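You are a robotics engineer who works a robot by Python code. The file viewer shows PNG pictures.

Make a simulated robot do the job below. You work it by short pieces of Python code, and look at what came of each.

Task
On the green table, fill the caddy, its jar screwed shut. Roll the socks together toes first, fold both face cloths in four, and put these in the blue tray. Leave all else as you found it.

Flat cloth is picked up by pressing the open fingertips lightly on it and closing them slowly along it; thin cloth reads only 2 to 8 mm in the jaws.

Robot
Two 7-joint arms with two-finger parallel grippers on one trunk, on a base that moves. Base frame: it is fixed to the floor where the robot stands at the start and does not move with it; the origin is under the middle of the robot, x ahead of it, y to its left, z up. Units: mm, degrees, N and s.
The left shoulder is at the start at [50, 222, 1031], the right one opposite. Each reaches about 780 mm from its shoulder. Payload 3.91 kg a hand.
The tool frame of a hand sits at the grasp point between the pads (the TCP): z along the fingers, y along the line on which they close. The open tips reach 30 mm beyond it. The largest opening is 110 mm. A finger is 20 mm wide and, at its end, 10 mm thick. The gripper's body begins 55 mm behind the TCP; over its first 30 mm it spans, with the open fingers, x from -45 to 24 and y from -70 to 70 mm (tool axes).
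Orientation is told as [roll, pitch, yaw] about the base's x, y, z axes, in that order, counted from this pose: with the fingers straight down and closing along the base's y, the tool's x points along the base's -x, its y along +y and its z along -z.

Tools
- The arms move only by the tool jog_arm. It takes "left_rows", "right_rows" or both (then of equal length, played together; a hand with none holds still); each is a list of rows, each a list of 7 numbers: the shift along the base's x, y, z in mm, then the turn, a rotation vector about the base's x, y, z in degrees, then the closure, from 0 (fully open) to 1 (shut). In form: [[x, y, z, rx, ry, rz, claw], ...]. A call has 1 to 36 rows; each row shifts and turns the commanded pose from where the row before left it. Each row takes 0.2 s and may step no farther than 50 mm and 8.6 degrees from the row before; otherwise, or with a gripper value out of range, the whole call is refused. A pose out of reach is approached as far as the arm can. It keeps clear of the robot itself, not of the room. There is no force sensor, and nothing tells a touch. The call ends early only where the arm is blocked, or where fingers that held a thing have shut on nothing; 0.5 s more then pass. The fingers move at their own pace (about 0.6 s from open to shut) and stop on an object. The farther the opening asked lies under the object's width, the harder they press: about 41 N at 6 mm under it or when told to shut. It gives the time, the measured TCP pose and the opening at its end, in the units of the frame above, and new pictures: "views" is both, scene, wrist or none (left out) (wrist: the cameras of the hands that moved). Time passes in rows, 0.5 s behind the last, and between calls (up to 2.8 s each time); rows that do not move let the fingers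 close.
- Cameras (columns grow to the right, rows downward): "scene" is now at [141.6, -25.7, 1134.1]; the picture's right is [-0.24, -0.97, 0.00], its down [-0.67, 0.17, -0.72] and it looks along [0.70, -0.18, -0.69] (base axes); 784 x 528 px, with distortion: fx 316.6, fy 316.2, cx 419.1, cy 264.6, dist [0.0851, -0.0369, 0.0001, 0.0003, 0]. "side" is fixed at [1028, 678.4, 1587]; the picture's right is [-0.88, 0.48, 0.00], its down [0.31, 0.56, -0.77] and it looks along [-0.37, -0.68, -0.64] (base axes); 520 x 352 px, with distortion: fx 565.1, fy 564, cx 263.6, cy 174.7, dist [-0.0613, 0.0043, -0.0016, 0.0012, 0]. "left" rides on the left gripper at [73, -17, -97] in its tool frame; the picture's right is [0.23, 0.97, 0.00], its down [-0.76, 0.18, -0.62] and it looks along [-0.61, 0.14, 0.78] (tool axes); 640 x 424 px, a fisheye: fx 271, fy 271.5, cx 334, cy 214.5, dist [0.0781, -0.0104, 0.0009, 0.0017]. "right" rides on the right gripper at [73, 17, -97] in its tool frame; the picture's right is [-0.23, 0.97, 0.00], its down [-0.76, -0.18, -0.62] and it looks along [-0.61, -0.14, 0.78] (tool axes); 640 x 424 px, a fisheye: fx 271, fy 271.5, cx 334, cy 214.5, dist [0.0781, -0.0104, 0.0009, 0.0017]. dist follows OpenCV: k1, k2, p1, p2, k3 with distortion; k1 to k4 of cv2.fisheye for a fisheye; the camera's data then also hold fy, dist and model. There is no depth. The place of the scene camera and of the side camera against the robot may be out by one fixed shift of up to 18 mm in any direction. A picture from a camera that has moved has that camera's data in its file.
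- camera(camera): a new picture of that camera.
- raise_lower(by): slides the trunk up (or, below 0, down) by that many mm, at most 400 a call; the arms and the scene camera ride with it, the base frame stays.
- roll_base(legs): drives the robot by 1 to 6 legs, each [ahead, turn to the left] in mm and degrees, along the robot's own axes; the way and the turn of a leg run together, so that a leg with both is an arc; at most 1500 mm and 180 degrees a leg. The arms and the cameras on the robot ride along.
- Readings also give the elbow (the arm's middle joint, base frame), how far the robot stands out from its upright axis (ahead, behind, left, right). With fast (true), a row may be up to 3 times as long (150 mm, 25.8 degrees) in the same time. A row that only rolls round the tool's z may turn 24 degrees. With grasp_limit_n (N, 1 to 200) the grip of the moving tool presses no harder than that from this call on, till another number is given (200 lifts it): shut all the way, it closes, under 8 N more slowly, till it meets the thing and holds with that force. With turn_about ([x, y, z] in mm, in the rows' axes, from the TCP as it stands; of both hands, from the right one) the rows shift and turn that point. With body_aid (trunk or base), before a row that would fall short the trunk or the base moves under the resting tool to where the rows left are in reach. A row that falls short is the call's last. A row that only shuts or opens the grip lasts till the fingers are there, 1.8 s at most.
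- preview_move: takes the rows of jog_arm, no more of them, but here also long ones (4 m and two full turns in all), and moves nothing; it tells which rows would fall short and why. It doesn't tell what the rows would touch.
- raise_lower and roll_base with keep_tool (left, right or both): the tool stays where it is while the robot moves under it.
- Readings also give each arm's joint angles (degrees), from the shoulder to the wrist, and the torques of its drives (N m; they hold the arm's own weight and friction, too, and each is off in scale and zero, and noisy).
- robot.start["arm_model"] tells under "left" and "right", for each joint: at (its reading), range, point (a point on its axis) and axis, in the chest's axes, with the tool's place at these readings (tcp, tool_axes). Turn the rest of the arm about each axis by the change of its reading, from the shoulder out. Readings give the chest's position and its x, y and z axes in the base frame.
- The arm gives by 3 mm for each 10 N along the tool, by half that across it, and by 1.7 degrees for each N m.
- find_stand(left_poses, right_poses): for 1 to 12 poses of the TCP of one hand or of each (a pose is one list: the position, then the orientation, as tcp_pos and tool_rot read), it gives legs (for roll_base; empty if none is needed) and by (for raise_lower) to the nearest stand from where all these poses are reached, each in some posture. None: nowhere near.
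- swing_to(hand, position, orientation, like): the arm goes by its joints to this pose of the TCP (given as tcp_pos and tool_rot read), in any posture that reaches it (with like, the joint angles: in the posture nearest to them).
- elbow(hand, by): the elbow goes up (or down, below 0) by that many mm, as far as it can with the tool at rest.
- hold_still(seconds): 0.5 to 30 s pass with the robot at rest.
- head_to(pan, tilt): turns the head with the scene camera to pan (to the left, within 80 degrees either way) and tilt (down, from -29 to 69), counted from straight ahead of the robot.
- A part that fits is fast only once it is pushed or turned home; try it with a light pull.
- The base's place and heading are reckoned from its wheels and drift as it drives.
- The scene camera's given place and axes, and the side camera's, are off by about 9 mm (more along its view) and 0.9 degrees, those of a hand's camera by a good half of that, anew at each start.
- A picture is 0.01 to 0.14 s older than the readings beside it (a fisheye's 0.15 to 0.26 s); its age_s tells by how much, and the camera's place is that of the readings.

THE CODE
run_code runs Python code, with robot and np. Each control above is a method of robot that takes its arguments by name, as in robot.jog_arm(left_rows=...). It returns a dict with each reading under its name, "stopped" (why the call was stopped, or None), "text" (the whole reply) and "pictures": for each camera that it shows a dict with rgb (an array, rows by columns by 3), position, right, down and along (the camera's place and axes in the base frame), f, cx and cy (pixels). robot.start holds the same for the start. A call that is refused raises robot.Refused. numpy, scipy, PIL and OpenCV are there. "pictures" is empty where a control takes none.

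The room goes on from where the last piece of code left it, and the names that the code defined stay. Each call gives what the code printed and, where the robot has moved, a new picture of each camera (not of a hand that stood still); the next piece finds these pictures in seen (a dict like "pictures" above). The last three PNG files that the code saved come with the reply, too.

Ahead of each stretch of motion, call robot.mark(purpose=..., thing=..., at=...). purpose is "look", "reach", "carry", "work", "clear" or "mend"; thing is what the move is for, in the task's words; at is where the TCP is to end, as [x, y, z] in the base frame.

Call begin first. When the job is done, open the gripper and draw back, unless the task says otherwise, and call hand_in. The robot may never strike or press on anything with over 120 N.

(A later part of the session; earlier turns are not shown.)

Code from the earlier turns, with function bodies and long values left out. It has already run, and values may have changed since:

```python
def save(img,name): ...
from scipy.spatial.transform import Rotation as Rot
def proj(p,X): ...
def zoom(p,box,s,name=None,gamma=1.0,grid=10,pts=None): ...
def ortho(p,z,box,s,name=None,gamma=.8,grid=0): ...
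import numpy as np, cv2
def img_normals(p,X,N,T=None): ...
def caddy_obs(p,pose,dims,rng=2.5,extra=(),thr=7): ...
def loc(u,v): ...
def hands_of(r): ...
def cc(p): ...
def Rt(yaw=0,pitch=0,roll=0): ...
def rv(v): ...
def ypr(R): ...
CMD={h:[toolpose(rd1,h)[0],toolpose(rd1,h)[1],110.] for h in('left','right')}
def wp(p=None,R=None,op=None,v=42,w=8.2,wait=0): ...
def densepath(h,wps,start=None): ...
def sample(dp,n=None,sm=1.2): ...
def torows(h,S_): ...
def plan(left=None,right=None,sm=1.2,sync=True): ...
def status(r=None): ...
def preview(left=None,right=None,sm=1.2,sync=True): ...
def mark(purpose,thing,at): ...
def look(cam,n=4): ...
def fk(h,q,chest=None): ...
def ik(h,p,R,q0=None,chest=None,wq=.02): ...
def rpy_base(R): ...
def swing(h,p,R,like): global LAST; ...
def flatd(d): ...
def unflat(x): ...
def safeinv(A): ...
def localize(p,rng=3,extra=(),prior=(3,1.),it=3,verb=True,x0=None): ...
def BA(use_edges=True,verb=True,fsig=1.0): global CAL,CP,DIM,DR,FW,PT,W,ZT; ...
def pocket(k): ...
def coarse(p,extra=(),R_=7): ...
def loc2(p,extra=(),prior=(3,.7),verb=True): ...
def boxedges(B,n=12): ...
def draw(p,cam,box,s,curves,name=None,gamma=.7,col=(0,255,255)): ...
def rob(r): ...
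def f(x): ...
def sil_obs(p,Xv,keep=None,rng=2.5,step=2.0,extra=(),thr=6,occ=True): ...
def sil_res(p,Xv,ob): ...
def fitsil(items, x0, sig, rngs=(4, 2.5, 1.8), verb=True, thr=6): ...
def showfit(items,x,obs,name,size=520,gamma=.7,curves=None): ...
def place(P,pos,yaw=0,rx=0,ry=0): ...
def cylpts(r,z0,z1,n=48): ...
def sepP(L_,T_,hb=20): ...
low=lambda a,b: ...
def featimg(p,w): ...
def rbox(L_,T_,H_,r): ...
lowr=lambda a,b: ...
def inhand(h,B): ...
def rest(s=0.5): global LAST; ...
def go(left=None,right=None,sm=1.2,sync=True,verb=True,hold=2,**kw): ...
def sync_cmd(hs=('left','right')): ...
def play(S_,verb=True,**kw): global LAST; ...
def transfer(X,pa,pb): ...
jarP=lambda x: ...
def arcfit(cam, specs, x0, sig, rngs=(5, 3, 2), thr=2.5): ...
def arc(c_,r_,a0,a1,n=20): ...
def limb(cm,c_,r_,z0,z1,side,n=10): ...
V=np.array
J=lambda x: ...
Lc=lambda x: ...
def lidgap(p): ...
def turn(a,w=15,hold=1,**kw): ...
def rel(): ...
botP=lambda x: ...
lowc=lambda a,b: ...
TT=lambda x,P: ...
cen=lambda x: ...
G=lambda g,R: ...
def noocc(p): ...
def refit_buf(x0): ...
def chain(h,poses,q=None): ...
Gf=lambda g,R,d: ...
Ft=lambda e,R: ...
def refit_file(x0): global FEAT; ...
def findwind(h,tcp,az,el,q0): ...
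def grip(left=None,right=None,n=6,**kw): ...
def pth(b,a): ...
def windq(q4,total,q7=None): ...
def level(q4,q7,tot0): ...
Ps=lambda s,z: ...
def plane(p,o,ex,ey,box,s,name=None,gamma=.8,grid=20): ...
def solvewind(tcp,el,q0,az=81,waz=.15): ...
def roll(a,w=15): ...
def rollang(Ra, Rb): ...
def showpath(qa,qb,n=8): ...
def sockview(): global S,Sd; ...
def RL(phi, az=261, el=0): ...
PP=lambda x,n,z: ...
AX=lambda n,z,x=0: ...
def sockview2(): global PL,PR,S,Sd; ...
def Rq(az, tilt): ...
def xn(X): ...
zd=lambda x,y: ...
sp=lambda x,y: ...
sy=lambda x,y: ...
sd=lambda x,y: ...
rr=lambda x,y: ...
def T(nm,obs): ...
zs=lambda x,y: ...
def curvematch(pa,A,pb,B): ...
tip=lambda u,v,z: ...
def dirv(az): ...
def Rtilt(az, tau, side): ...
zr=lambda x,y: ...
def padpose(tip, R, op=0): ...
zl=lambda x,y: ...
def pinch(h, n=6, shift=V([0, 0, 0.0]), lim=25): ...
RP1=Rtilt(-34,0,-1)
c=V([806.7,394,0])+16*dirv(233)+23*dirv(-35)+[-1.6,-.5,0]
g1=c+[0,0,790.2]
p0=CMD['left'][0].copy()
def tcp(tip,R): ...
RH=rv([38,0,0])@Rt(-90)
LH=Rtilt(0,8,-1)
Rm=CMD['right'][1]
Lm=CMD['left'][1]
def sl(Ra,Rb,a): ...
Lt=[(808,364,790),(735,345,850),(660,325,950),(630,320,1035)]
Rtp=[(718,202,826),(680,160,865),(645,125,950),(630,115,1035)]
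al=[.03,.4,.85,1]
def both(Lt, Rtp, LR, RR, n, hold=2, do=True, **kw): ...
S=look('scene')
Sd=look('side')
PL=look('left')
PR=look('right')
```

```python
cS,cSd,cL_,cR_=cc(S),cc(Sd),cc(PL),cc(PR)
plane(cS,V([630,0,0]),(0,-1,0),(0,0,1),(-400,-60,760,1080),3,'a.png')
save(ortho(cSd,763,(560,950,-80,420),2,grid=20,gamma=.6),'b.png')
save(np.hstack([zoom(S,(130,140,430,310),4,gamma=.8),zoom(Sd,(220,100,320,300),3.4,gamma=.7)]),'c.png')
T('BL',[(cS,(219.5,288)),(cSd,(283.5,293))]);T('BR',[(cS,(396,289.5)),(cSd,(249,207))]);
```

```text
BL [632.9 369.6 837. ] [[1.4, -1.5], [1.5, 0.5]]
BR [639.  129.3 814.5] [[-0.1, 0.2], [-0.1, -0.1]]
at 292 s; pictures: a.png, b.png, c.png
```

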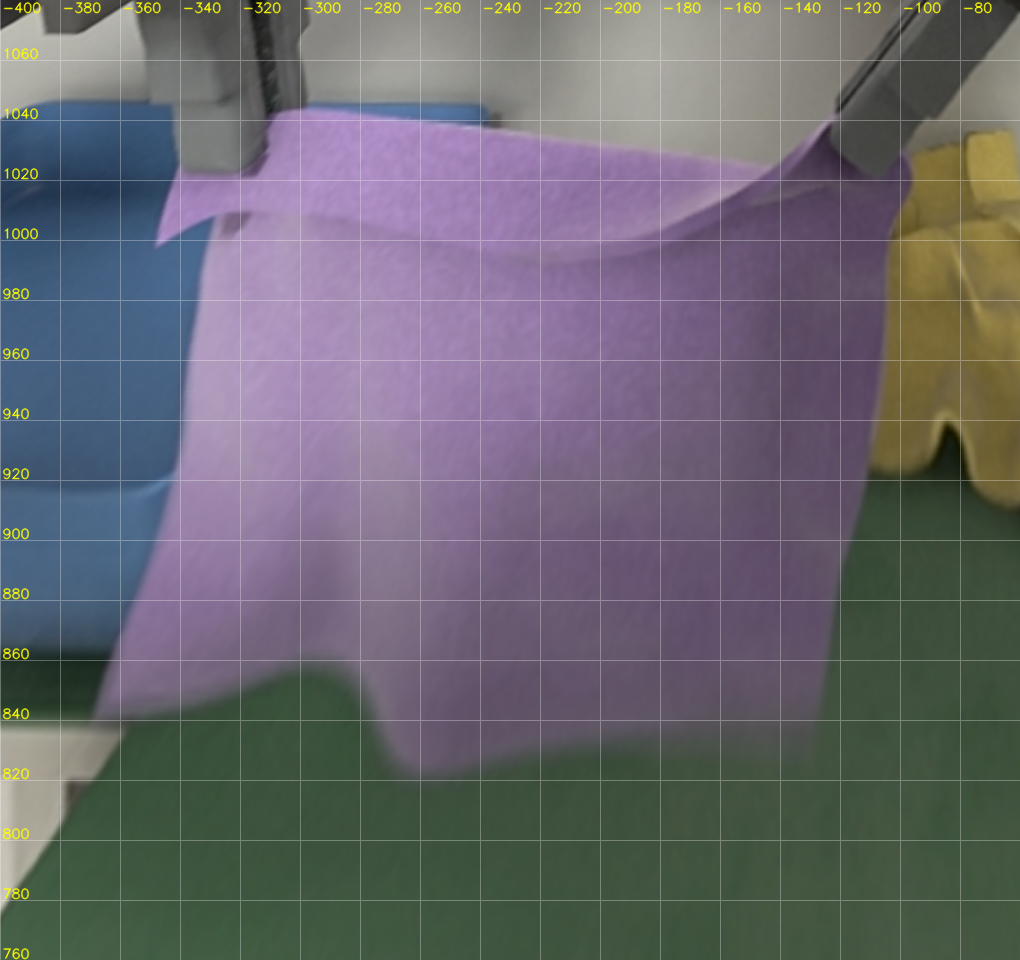

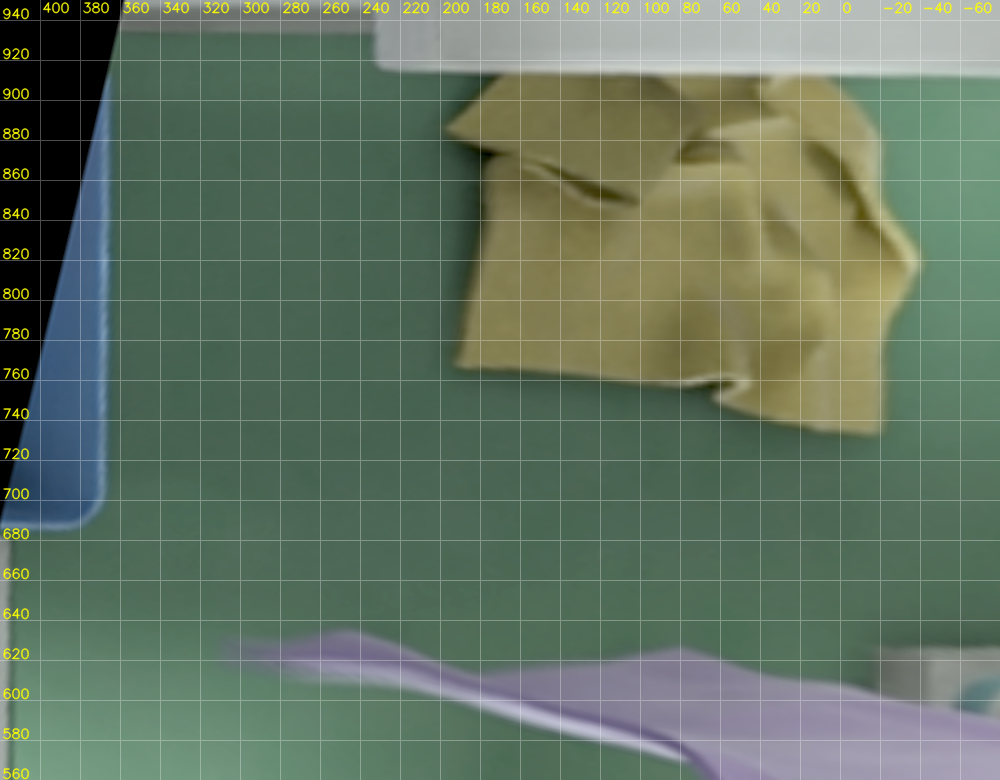

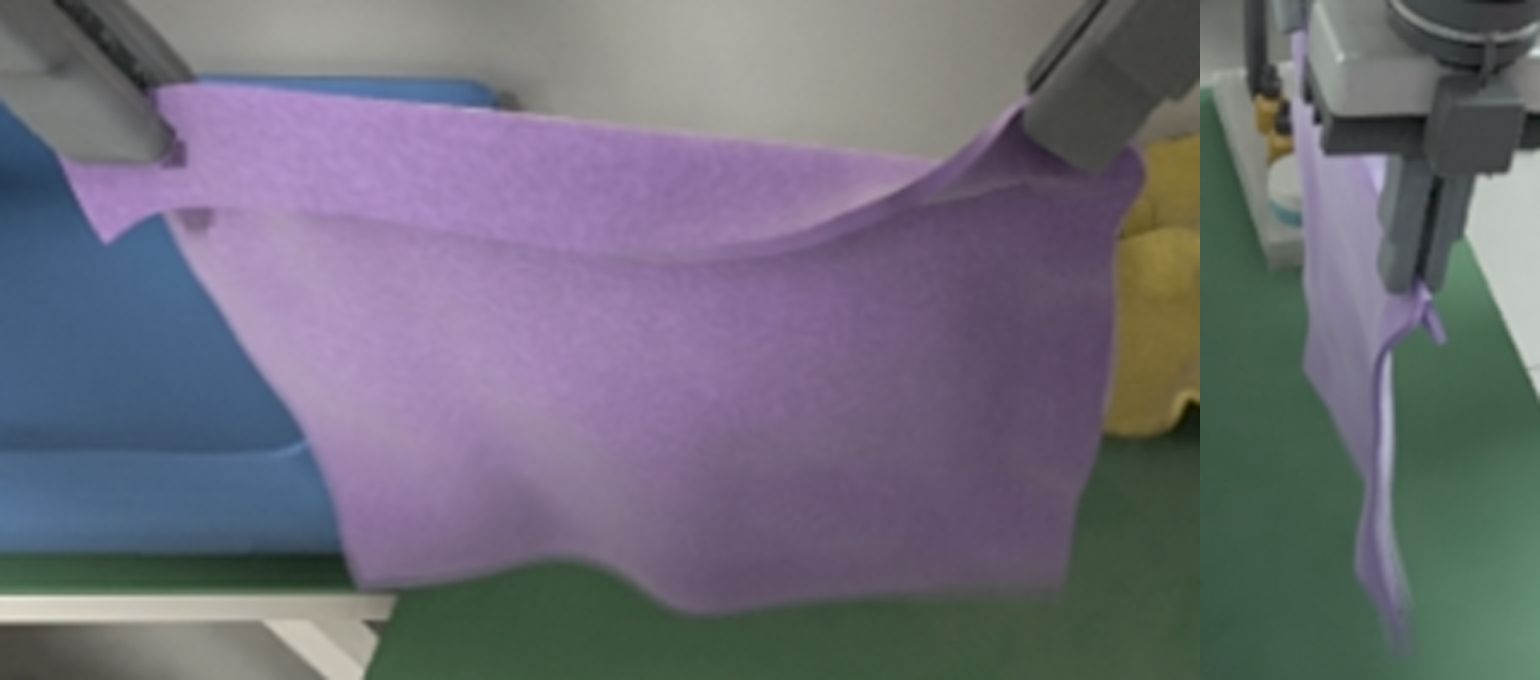

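```python
Rtp=[(612,117,1008),(632,117,972),(690,117,925),(742,117,880)]
Lt=[(t[0],319,t[2]-24) for t in Rtp]
RL1=Rtilt(55,36,+1);LL1=Rtilt(0,30,-1)
mark('work','purple face cloth (lay down its lower half)',tcp(Lt[-1],LH))
both(Lt,Rtp,[LH]*4,[RH]*4,16,hold=3)
S=look('scene');Sd=look('side');PL=look('left');PR=look('right');cS,cSd,cL_,cR_=cc(S),cc(Sd),cc(PL),cc(PR)
save(ortho(cS,763,(540,800,60,420),3,grid=20),'a.png');zoom(Sd,(170,150,330,340),5,'b.png',gamma=.7);
```

```text
[(19, np.float64(0.0)), (19, np.float64(0.0))] every row is in reach
L [737.7 319.2 883.8] ypr [89.8  0.2 -7.9] op 4.6 | err [-0.1  0.2 -1.9] [-0.2  0.1 -0.2] | q [83, 51, -92, 101, -102, 78, -39] tq [10.41, 1.8, 8.43, 0.66, -0.21, 0.19, 0.07]
R [741.8  98.9 903.5] ypr [-90.2  38.1   0. ] op 2.7 | err [-0.2  0.3 -0.1] [ 0.1 -0.  -0.2] | q [86, 27, -99, 88, -69, 47, -40] tq [13.28, 0.92, 5.86, 0.88, 0.28, -0.28, -0.01]
t 296.3 chest [ 263.5   84.2 1132.4] stopped: None
at 296 s; pictures: scene, right, left, side, a.png, b.png
```

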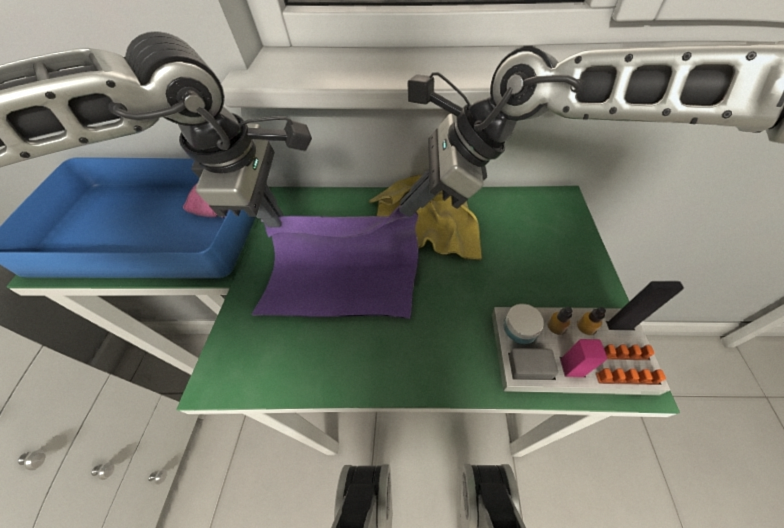

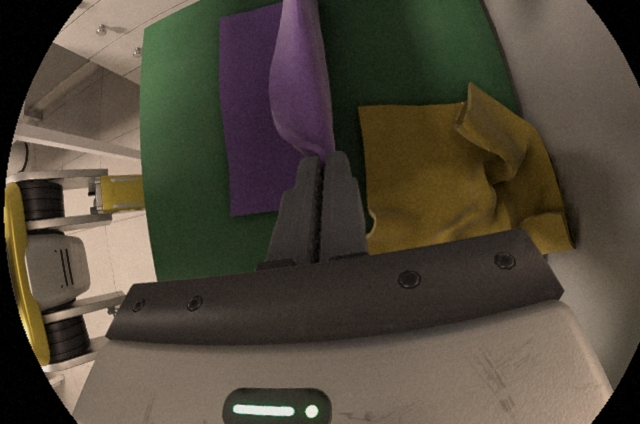

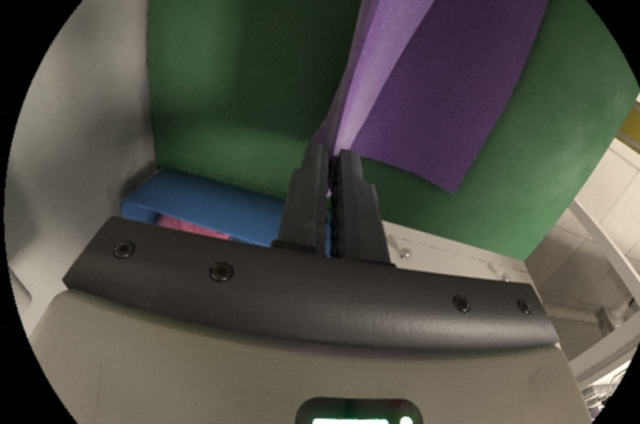

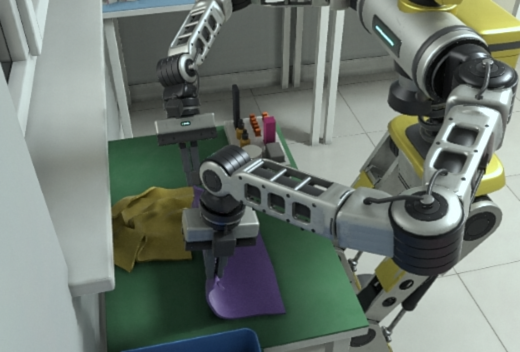

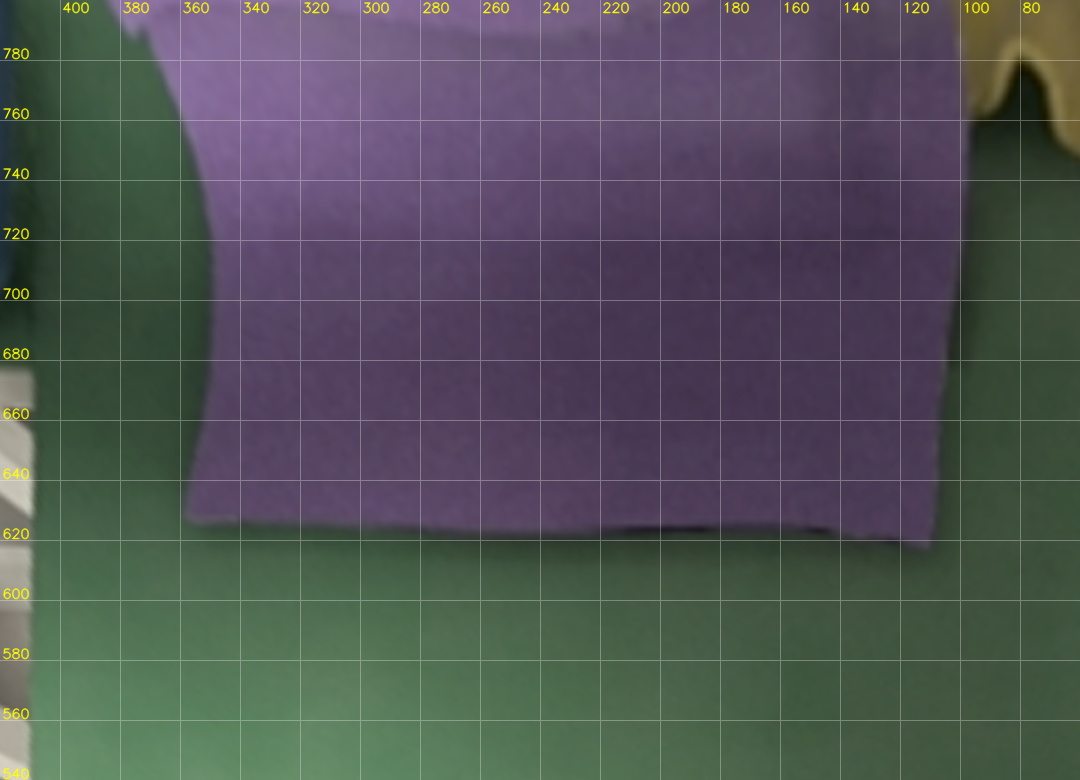

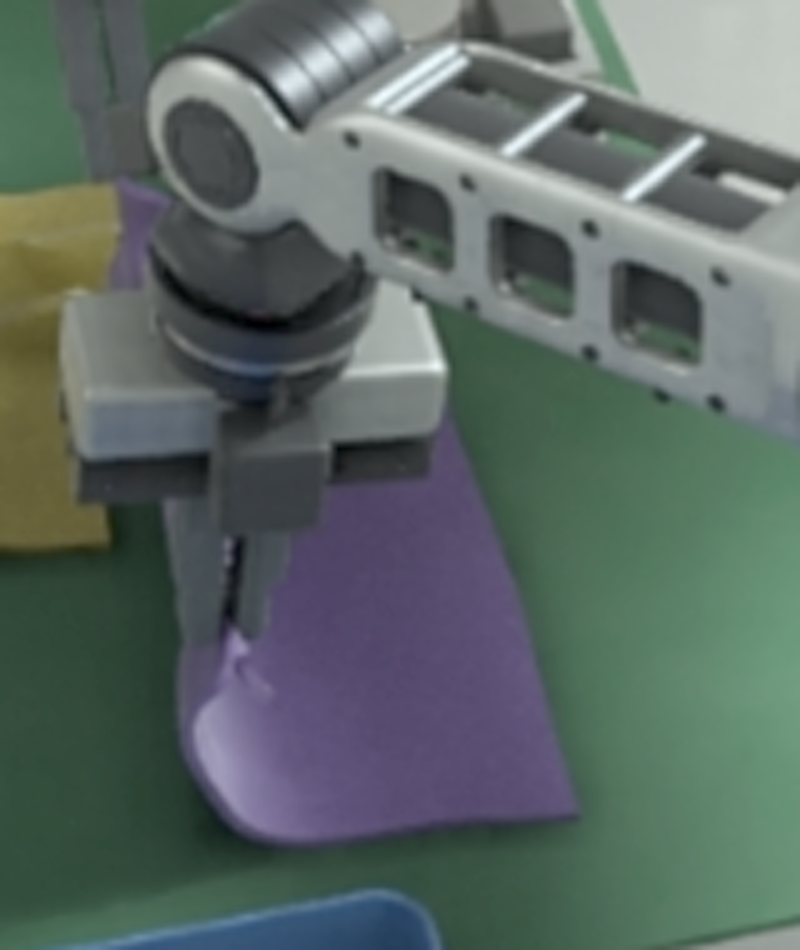

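```python
Rtp=[(718,120,868),(670,125,836),(628,128,802),(633,128,776)]
Lt=[(730,322,850),(695,328,826),(658,332,799),(668,332,773)]
LL1=Rtilt(-6,3,-1);RL1=Rtilt(55,36,+1);al=[.25,.65,.95,1]
print([round(np.linalg.norm(V(a)-V(b))) for a,b in zip(Lt,Rtp)])
mark('work','purple face cloth (first fold)',tcp(Lt[-1],LL1))
both(Lt,Rtp,[sl(LH,LL1,a) for a in al],[sl(RH,RL1,a) for a in al],16,hold=2)
def views():
    global S,Sd,PL,PR,cS,cSd,cL_,cR_
    S=look('scene');Sd=look('side');PL=look('left');PR=look('right');cS,cSd,cL_,cR_=cc(S),cc(Sd),cc(PL),cc(PR)
views()
save(np.hstack([zoom(PL,(200,0,520,260),2.6,gamma=.7),zoom(PR,(160,0,480,260),2.6,gamma=.6)]),'a.png');zoom(S,(220,220,460,350),5,'b.png',gamma=.7);
```

```text
[203, 205, 206, 207]
[(13, np.float64(0.7)), (16, np.float64(5.6))] every row is in reach
L [666.3 332.1 802.1] ypr [84.1  0.  -2.8] op 4.6 | err [-0.1 -0.  -0.9] [0.  0.2 0.1] | q [73, 57, -97, 109, -108, 72, -41] tq [8.85, 1.95, 7.47, 0.73, -0.16, 0.38, -0.11]
R [622.  114.4 800.8] ypr [-35.2   0.3  36.1] op 2.7 | err [-0.9  0.8  0.5] [ 0.3  0.2 -0.2] | q [81, 22, -119, 116, -150, 45, -21] tq [9.66, 0.96, 4.53, 2.23, -0.24, 0.0, -0.11]
t 300.2 chest [ 263.4   84.2 1132.6] stopped: None
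at 300 s; pictures: scene, right, left, side, a.png, b.png
```

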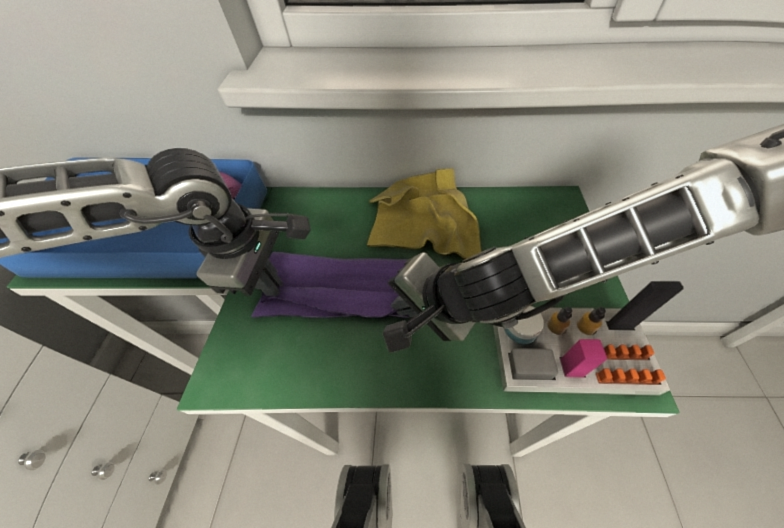

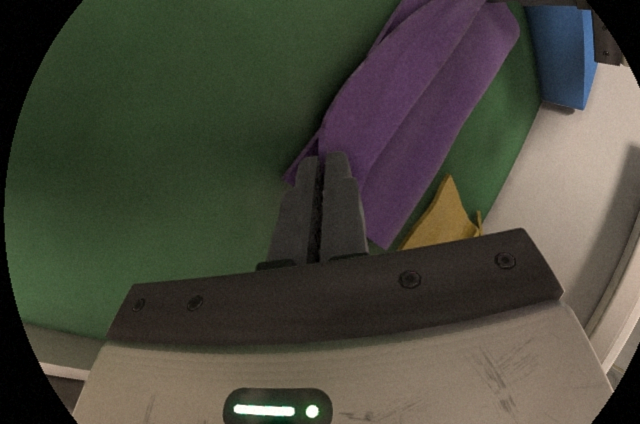

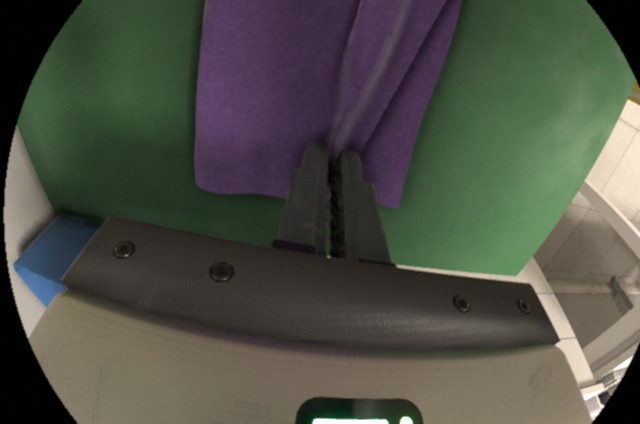

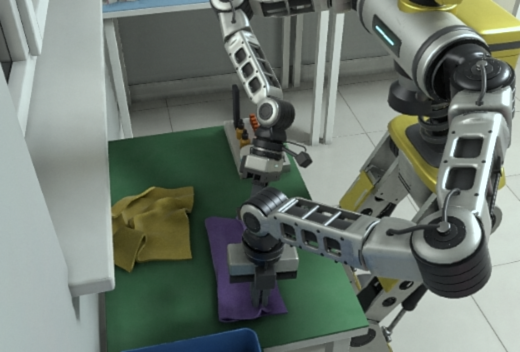

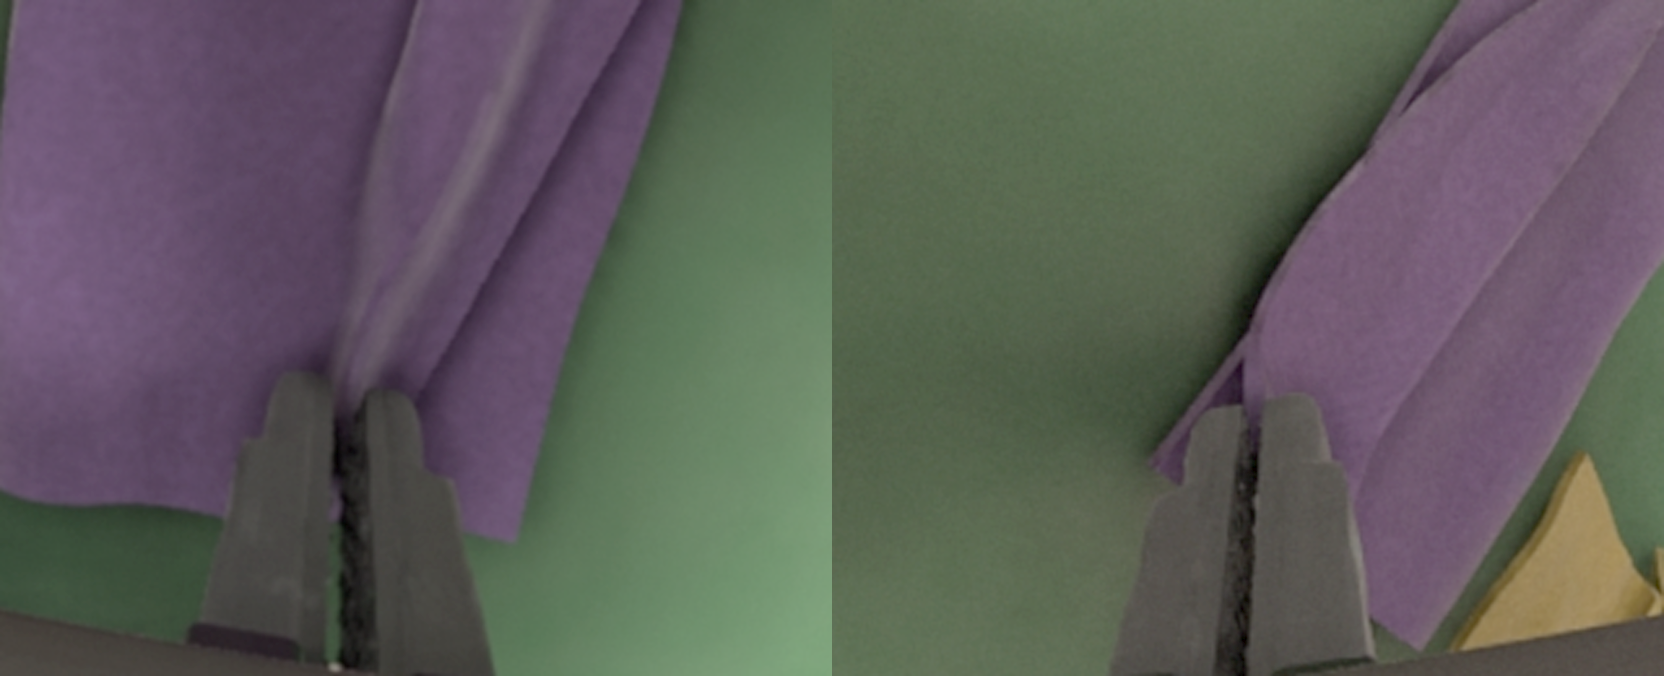

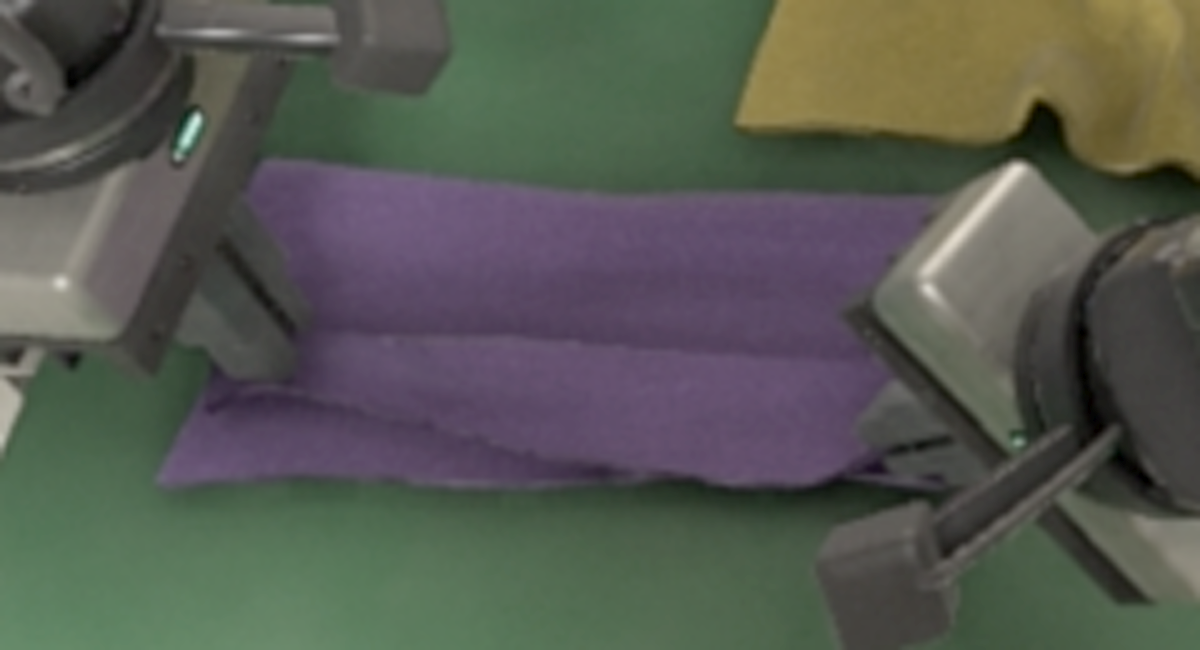

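```python
pl,Rl,_=CMD['left'];pr,Rr_,_=CMD['right'];yr=Rr_[:,1]*np.sign(Rr_[2,1])
Lw=[wp(pl+[-3,0,-2.5],op=10,v=3),wp(pl+[-19,1,-3],op=40,v=4),wp(pl+[-21,1,25],v=14),wp(pl+[-20,15,75],v=30)]
Rw=[wp(pr+3*yr,op=10,v=3),wp(pr+5*yr-16*dirv(50),op=16,v=4),wp(pr+5*yr-34*dirv(50)+[0,0,10],v=14),wp(pr-45*dirv(60)+[0,0,80],op=30,v=30)]
mark('clear','purple face cloth',Lw[-1]['p'])
go(Lw,Rw,sm=.7,hold=2)
views()
save(ortho(cS,767,(560,800,60,420),3,grid=20,gamma=.7),'a.png');save(np.hstack([zoom(PL,(200,0,520,260),2.6,gamma=.7),zoom(PR,(160,0,480,260),2.6,gamma=.6)]),'b.png');zoom(Sd,(170,190,330,340),5,'c.png',gamma=.7);
```

```text
L [646.1 347.4 876.6] ypr [84.1  0.  -3. ] op 40.3 | err [-0.3  0.2 -1.4] [-0.   0.   0.1] | q [83, 65, -95, 119, -100, 80, -41] tq [7.61, 0.45, 7.92, 1.08, -0.02, 0.14, 0.03]
R [599.9  74.8 880.8] ypr [-35.2   0.3  36.1] op 29.3 | err [-0.5  0.2  0.5] [ 0.3  0.2 -0.2] | q [94, 33, -118, 133, -140, 49, -23] tq [8.49, -0.14, 4.62, 1.43, -0.44, -0.2, -0.03]
t 302.9 chest [ 263.5   84.2 1131.6] stopped: None
at 303 s; pictures: scene, right, left, side, a.png, b.png, c.png
```

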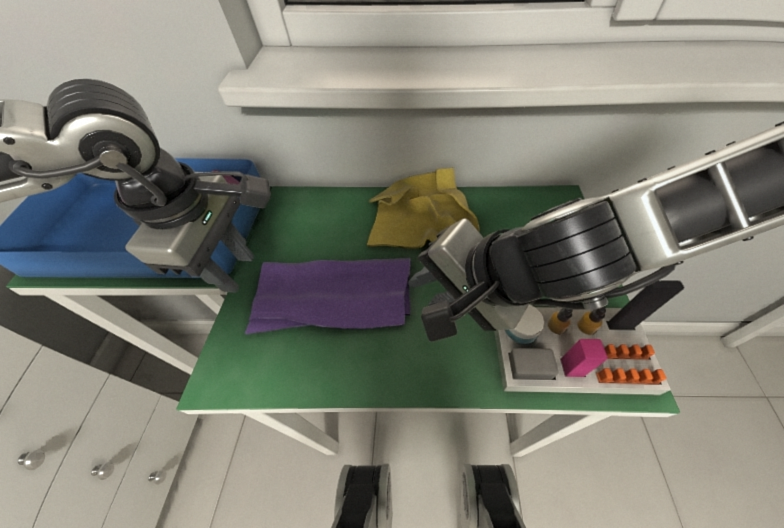

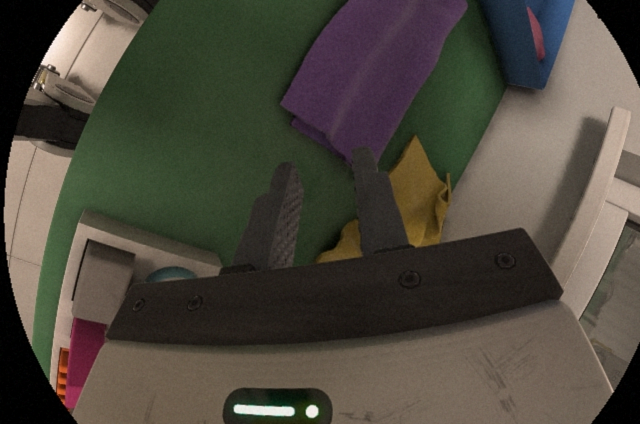

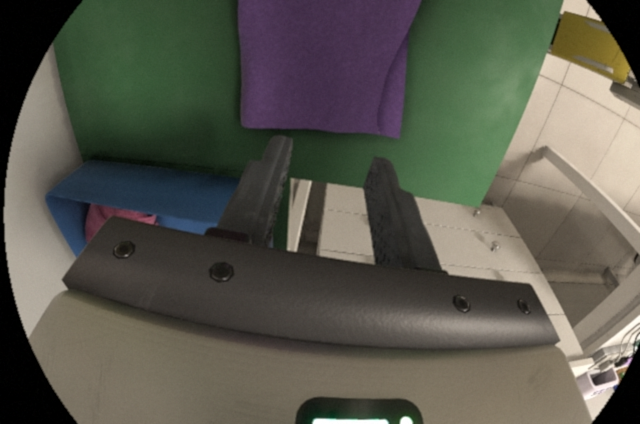

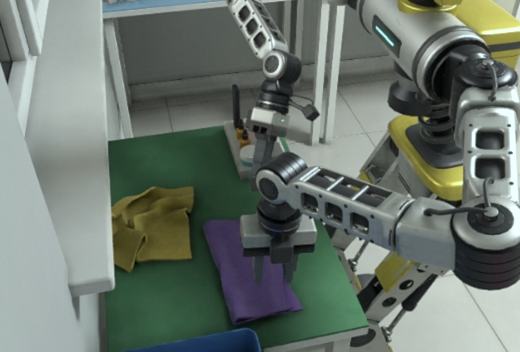

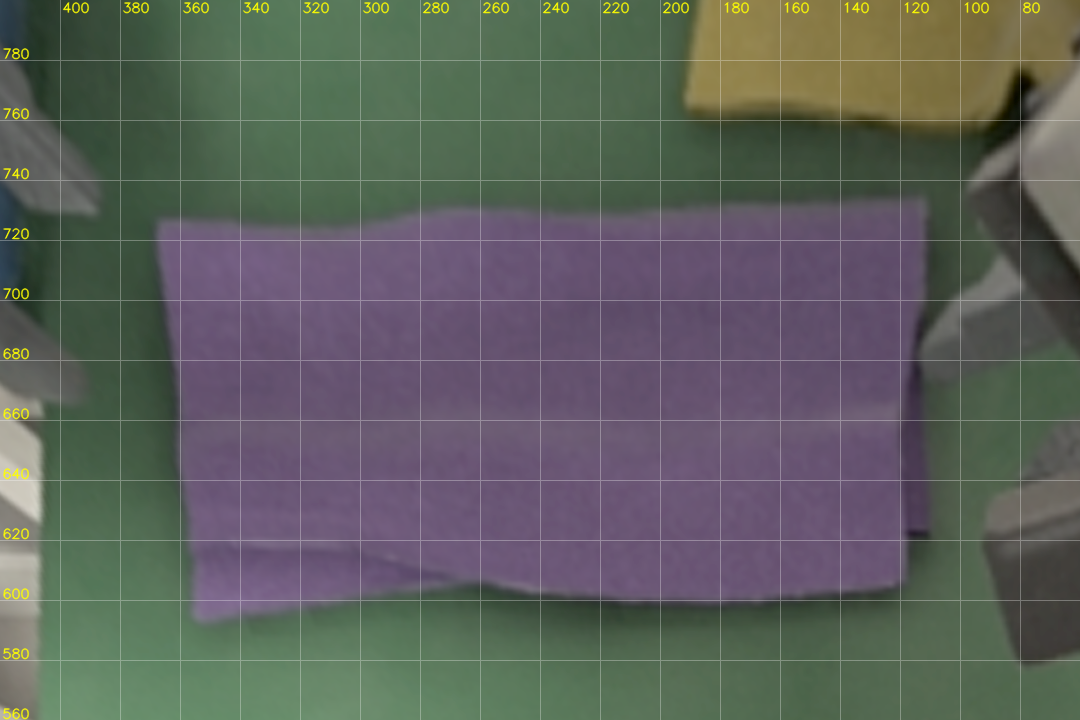

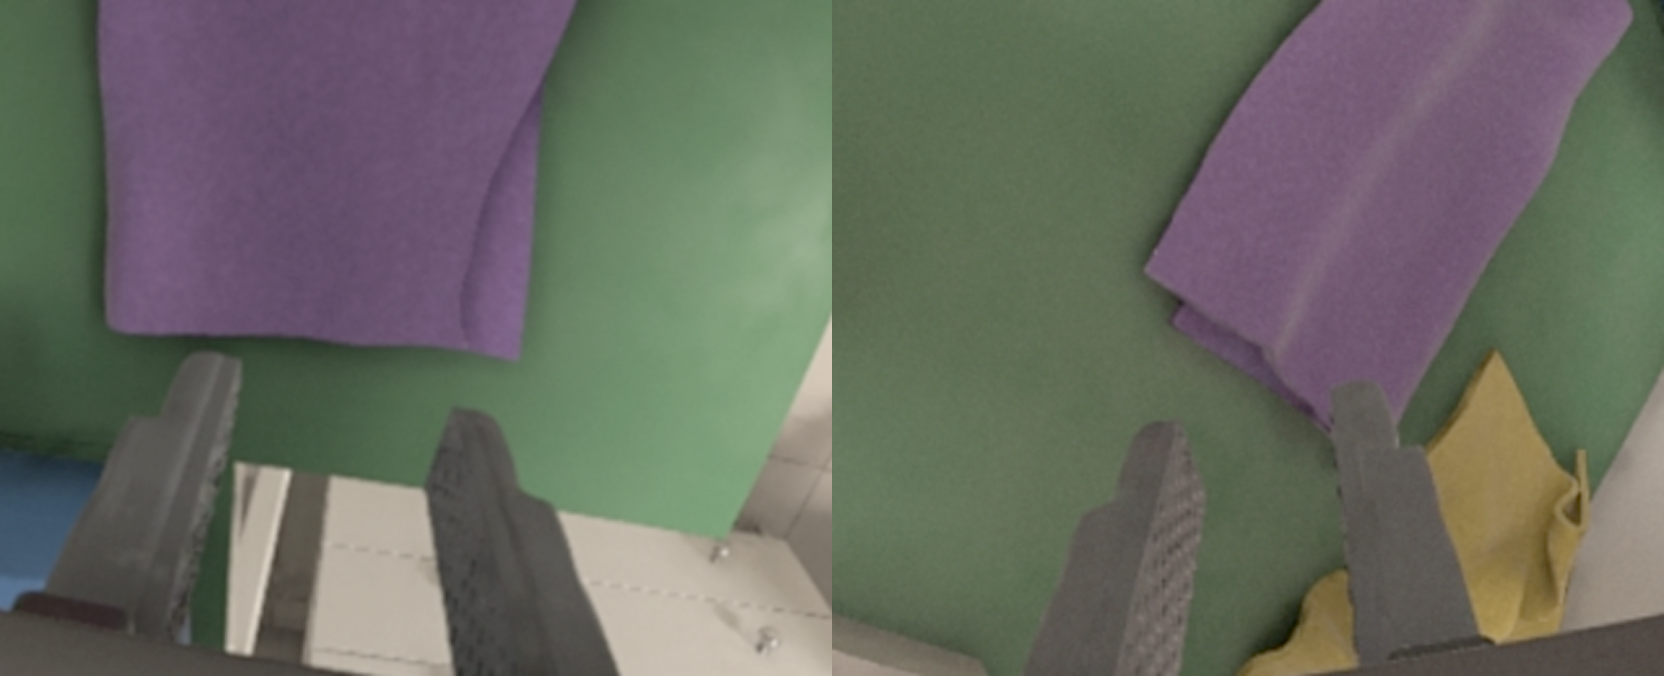

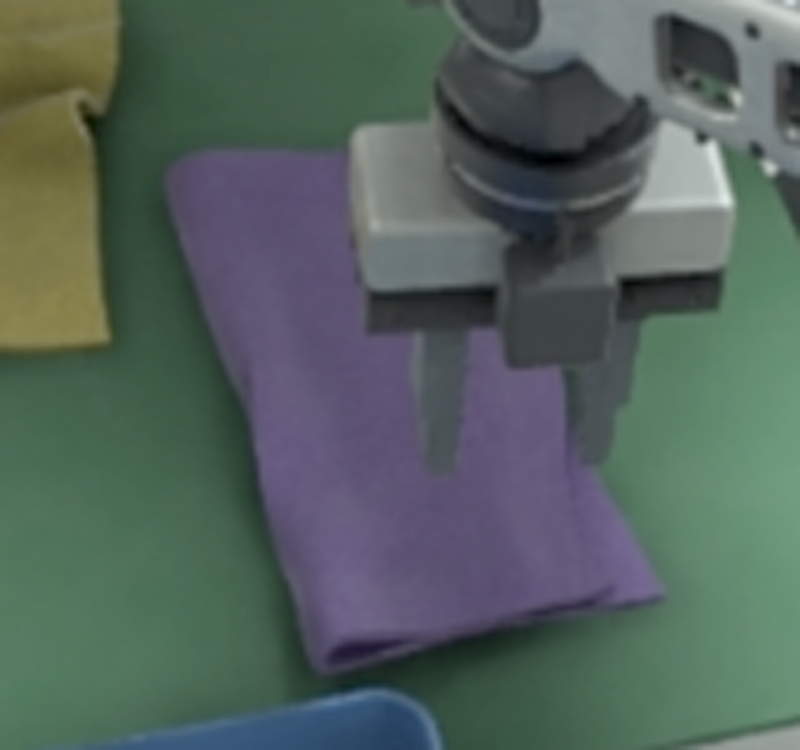

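```python
zl=lambda x,y:(200+(x+.5)/2.6-.5,(y+.5)/2.6-.5);zr=lambda x,y:(160+(x-832+.5)/2.6-.5,(y+.5)/2.6-.5);zd=lambda x,y:(170+(x+.5)/5-.5,190+(y+.5)/5-.5)
ops=lambda x,y: proj(cS,V([800-y/3,420-x/3,767]))[0]
T('bottom left',[(cL_,zl(519,360)),(cSd,zd(666,597)),(cS,ops(194,623))])
T('top left',[(cL_,zl(465,347)),(cSd,zd(614,588))])
T('bottom right',[(cR_,zr(1172,322)),(cS,ops(930,538))]);T('top right',[(cR_,zr(1144,270)),(cS,ops(906,582))]);T('pleat',[(cR_,zr(1268,350)),(cS,ops(899,415))])
a=zoom(PL,(340,60,430,150),9,gamma=.6);b=zoom(Sd,(225,275,315,335),9,gamma=.6);b=np.vstack([b,np.zeros((270,810,3),np.uint8)]);save(np.hstack([a,b]),'a.png')
save(np.hstack([ortho(cL_,766,(570,750,260,390),5,grid=10,gamma=.6),ortho(cR_,766,(570,750,90,220),5,grid=10,gamma=.55)]),'b.png')
```

```text
bottom left [594.2 357.  764.9] [[0.7, -0.8], [0.3, 0.3], [-0.1, -0.6]]
top left [613.2 353.9 773. ] [[0.2, 0.1], [-0.1, 0.0]]
bottom right [610.3 109.2 789.4] [[-1.2, -0.6], [-0.1, -0.7]]
top right [597.2 117.  785.8] [[-0.3, -0.1], [-0.0, -0.1]]
pleat [646.6 119.6 788.9] [[1.2, 1.8], [-0.5, 1.1]]
at 303 s; pictures: a.png, b.png
```

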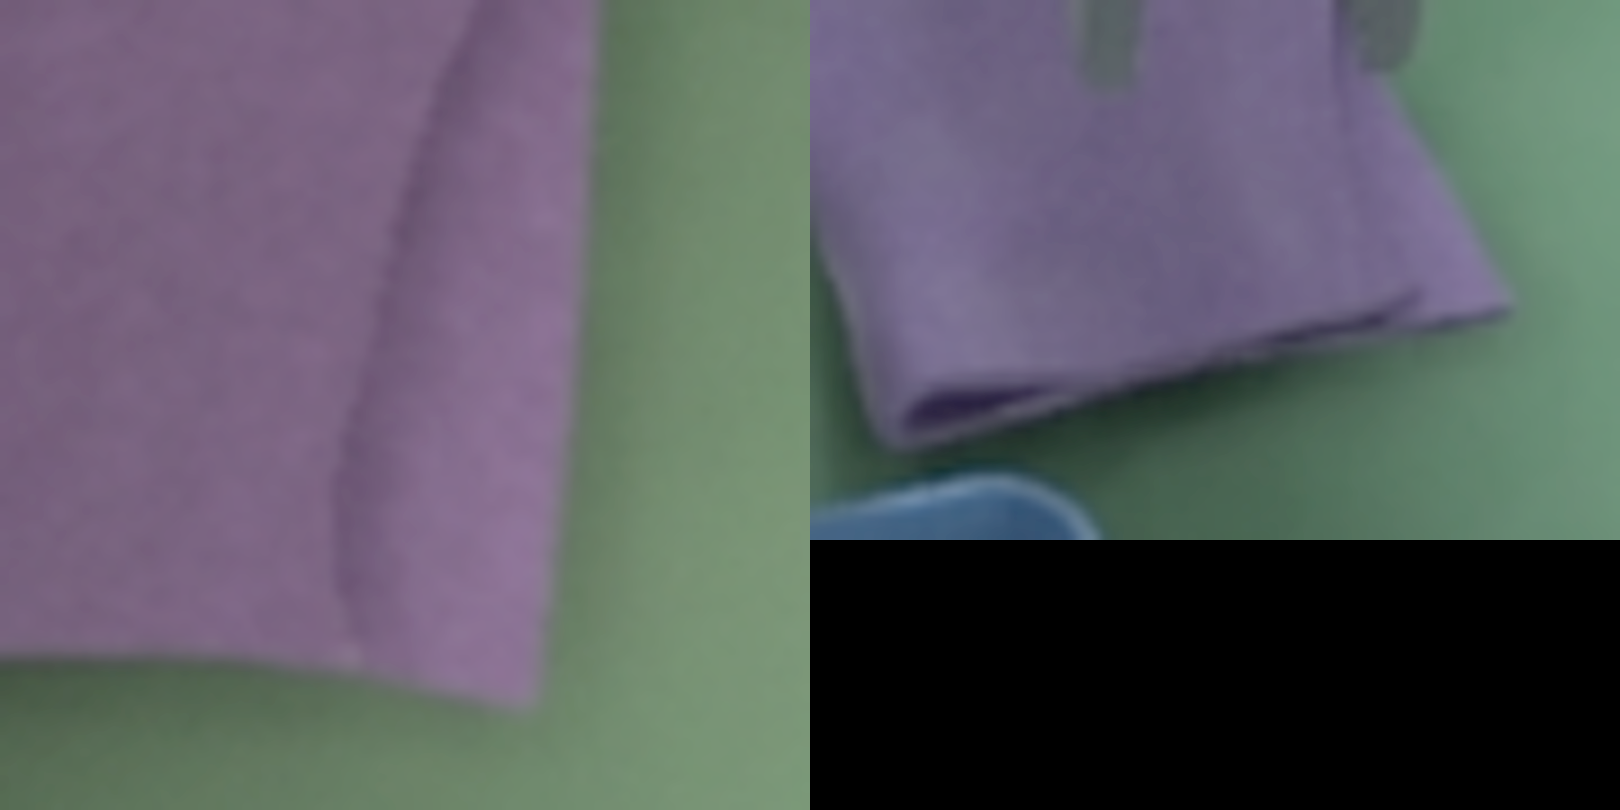

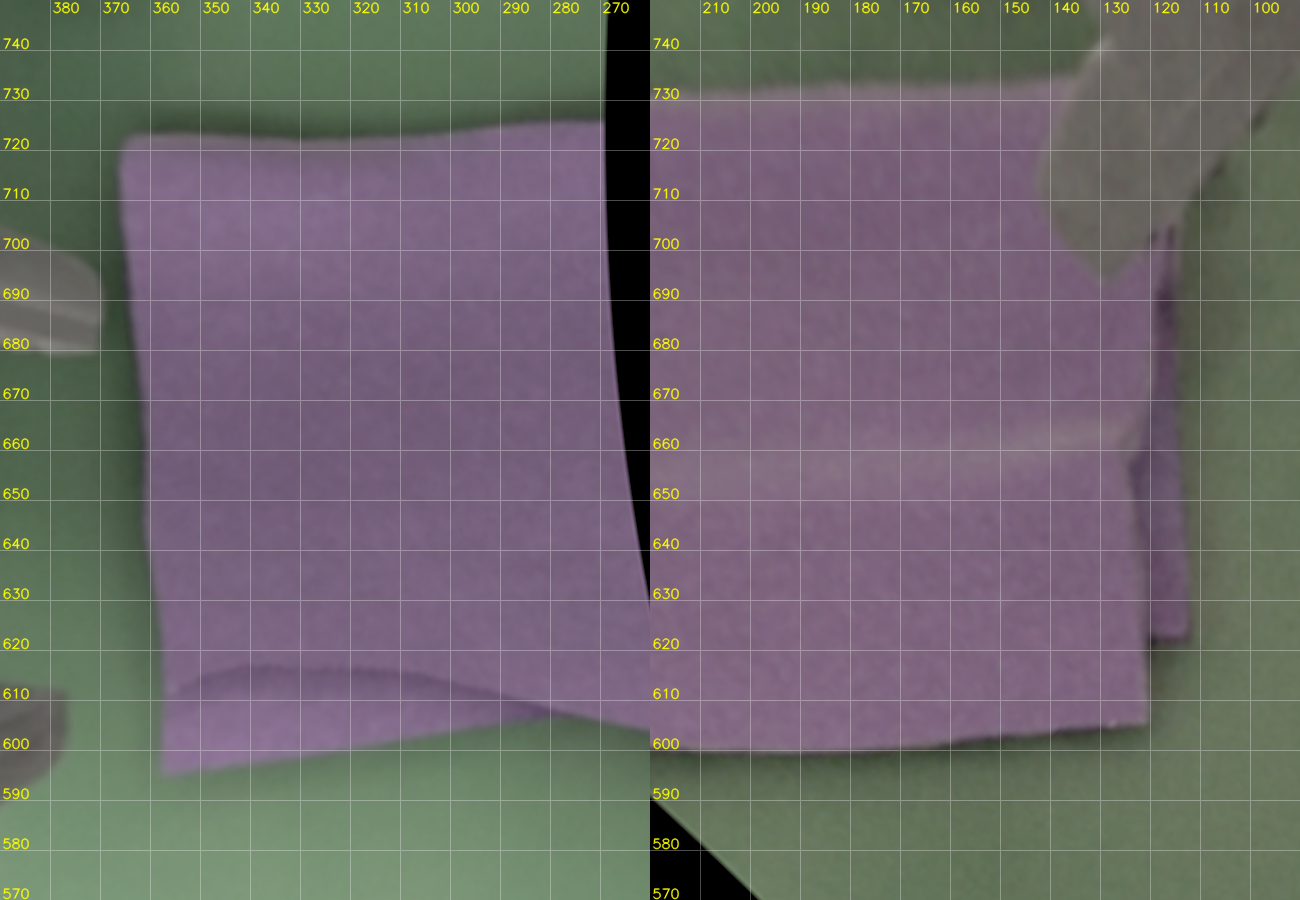

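```python
def RV_(az,tau):  # left hand, camera toward the wall, leaning toward az
    return Rtilt(az,tau,-1)
print(ypr(RV_(94,0)))
for tau in (20,30):
    chain('left',[(tcp((671,338,765),RV_(94,0)),RV_(94,0)),(tcp((676,240,842),RV_(92,10)),RV_(92,10)),(tcp((681,156,779),RV_(89,tau)),RV_(89,tau))])
chain('left',[(tcp((790,500,950),RV_(90,10)),RV_(90,10)),(tcp((790,735,885),RV_(90,35)),RV_(90,35)),(tcp((790,690,830),RV_(90,35)),RV_(90,35)),(tcp((790,640,782),RV_(90,30)),RV_(90,30))],V([80,50,-90,80,-90,80,10.]))
save(ortho(cR_,764,(700,950,-70,220),3,grid=20,gamma=.55),'a.png');save(ortho(cSd,764,(700,950,-70,220),3,grid=20,gamma=.55),'b.png')
```

```text
[-176.    0.    0.]
[671. 338. 795.] [  69.   56.  -92.  105. -107.   75.   55.] 0.0 elbow [ 484.  542. 1066.] wrist [671. 338. 985.]
[676. 235. 872.] [  80.   36.  -92.  106. -103.   94.   72.] 0.0 elbow [ 562.  465. 1088.] wrist [ 677.  202. 1059.]
[681. 146. 807.] [  75.   12.  -99.   86. -109.   97.   76.] 0.0 elbow [ 597.  349. 1053.] wrist [680.  81. 986.]
[671. 338. 795.] [  69.   56.  -92.  105. -107.   75.   55.] 0.0 elbow [ 484.  542. 1066.] wrist [671. 338. 985.]
[676. 235. 872.] [  80.   36.  -92.  106. -103.   94.   72.] 0.0 elbow [ 562.  465. 1088.] wrist [ 677.  202. 1059.]
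[681. 141. 805.] [  75.    4. -102.   79. -109.  104.   77.] 0.0 elbow [ 600.  311. 1051.] wrist [679.  46. 970.]
[790. 495. 980.] [ 95.  52. -91.  70. -98.  97.  17.] 0.0 elbow [ 510.  530. 1148.] wrist [ 790.  462. 1167.]
[790. 718. 910.] [  87.   50. -103.   37. -114.   73.   -5.] 0.0 elbow [ 520.  521. 1115.] wrist [ 790.  609. 1065.]
[790. 673. 855.] [  82.   49. -104.   46. -116.   72.    7.] 0.0 elbow [ 518.  520. 1097.] wrist [ 790.  564. 1010.]
[790. 625. 808.] [  77.   47. -103.   49. -113.   71.   12.] 0.0 elbow [ 523.  512. 1080.] wrist [790. 530. 973.]
at 303 s; pictures: a.png, b.png
```

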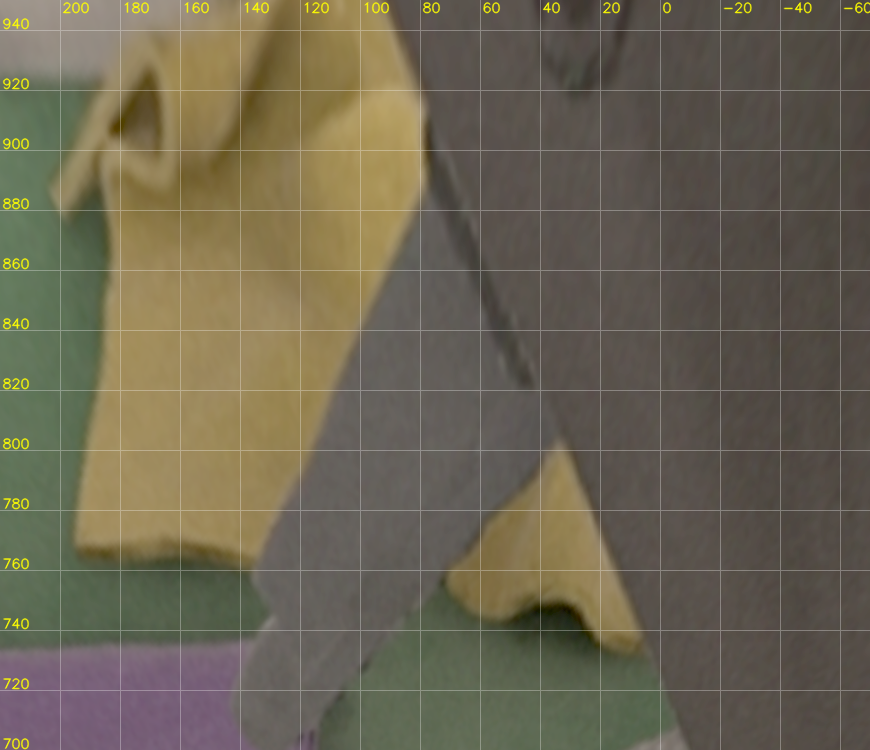

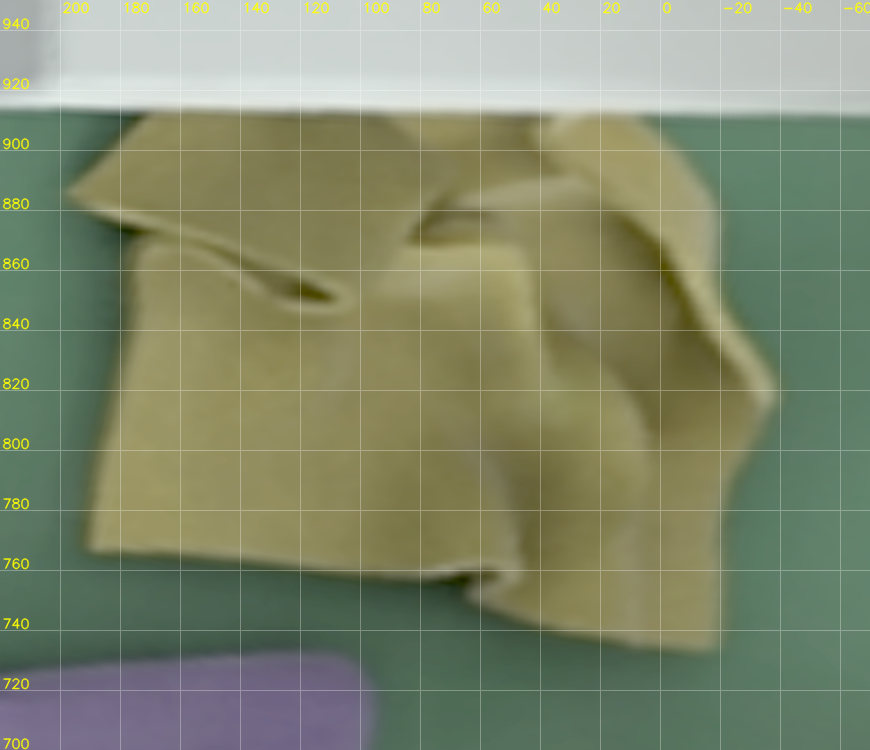

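```python
RF=RV_(94,0);g2=V([671.,338,794.4])
Lw=[wp(g2+[0,0,40],RF,32),wp(g2+[0,0,10],v=16),wp(g2,v=6)]
Rw=[wp((690,20,900),Rtilt(45,20,1),30),wp((745,-125,915),Rtilt(30,0,1))]
r=preview(Lw,Rw)
if 'every row' in r['text']:
    mark('reach','purple face cloth (left end)',g2);go(Lw,Rw,sm=1.0);views()
    zoom(PL,(180,20,500,260),3.6,'a.png',gamma=.7)
```

```text
17 rows: every row is in reach
L [671.  338.5 796.2] ypr [-176.     0.1    0.1] op 31.2 | err [0.  0.5 1.8] [-0.1 -0.1 -0. ] | q [69, 56, -91, 105, -107, 75, 55] tq [7.11, 2.03, 6.0, 1.22, -0.17, -0.13, -0.07]
R [ 743.5 -124.8  915.2] ypr [-60.2   0.1   0.4] op 29.3 | err [-1.5  0.2  0.2] [ 0.3 -0.3 -0.2] | q [109, 39, -123, 94, -76, 69, -72] tq [12.07, -1.55, 5.08, -0.53, -0.03, -0.05, -0.01]
t 306.8 chest [ 263.    84.1 1133.5] stopped: None
at 307 s; pictures: scene, right, left, side, a.png
```

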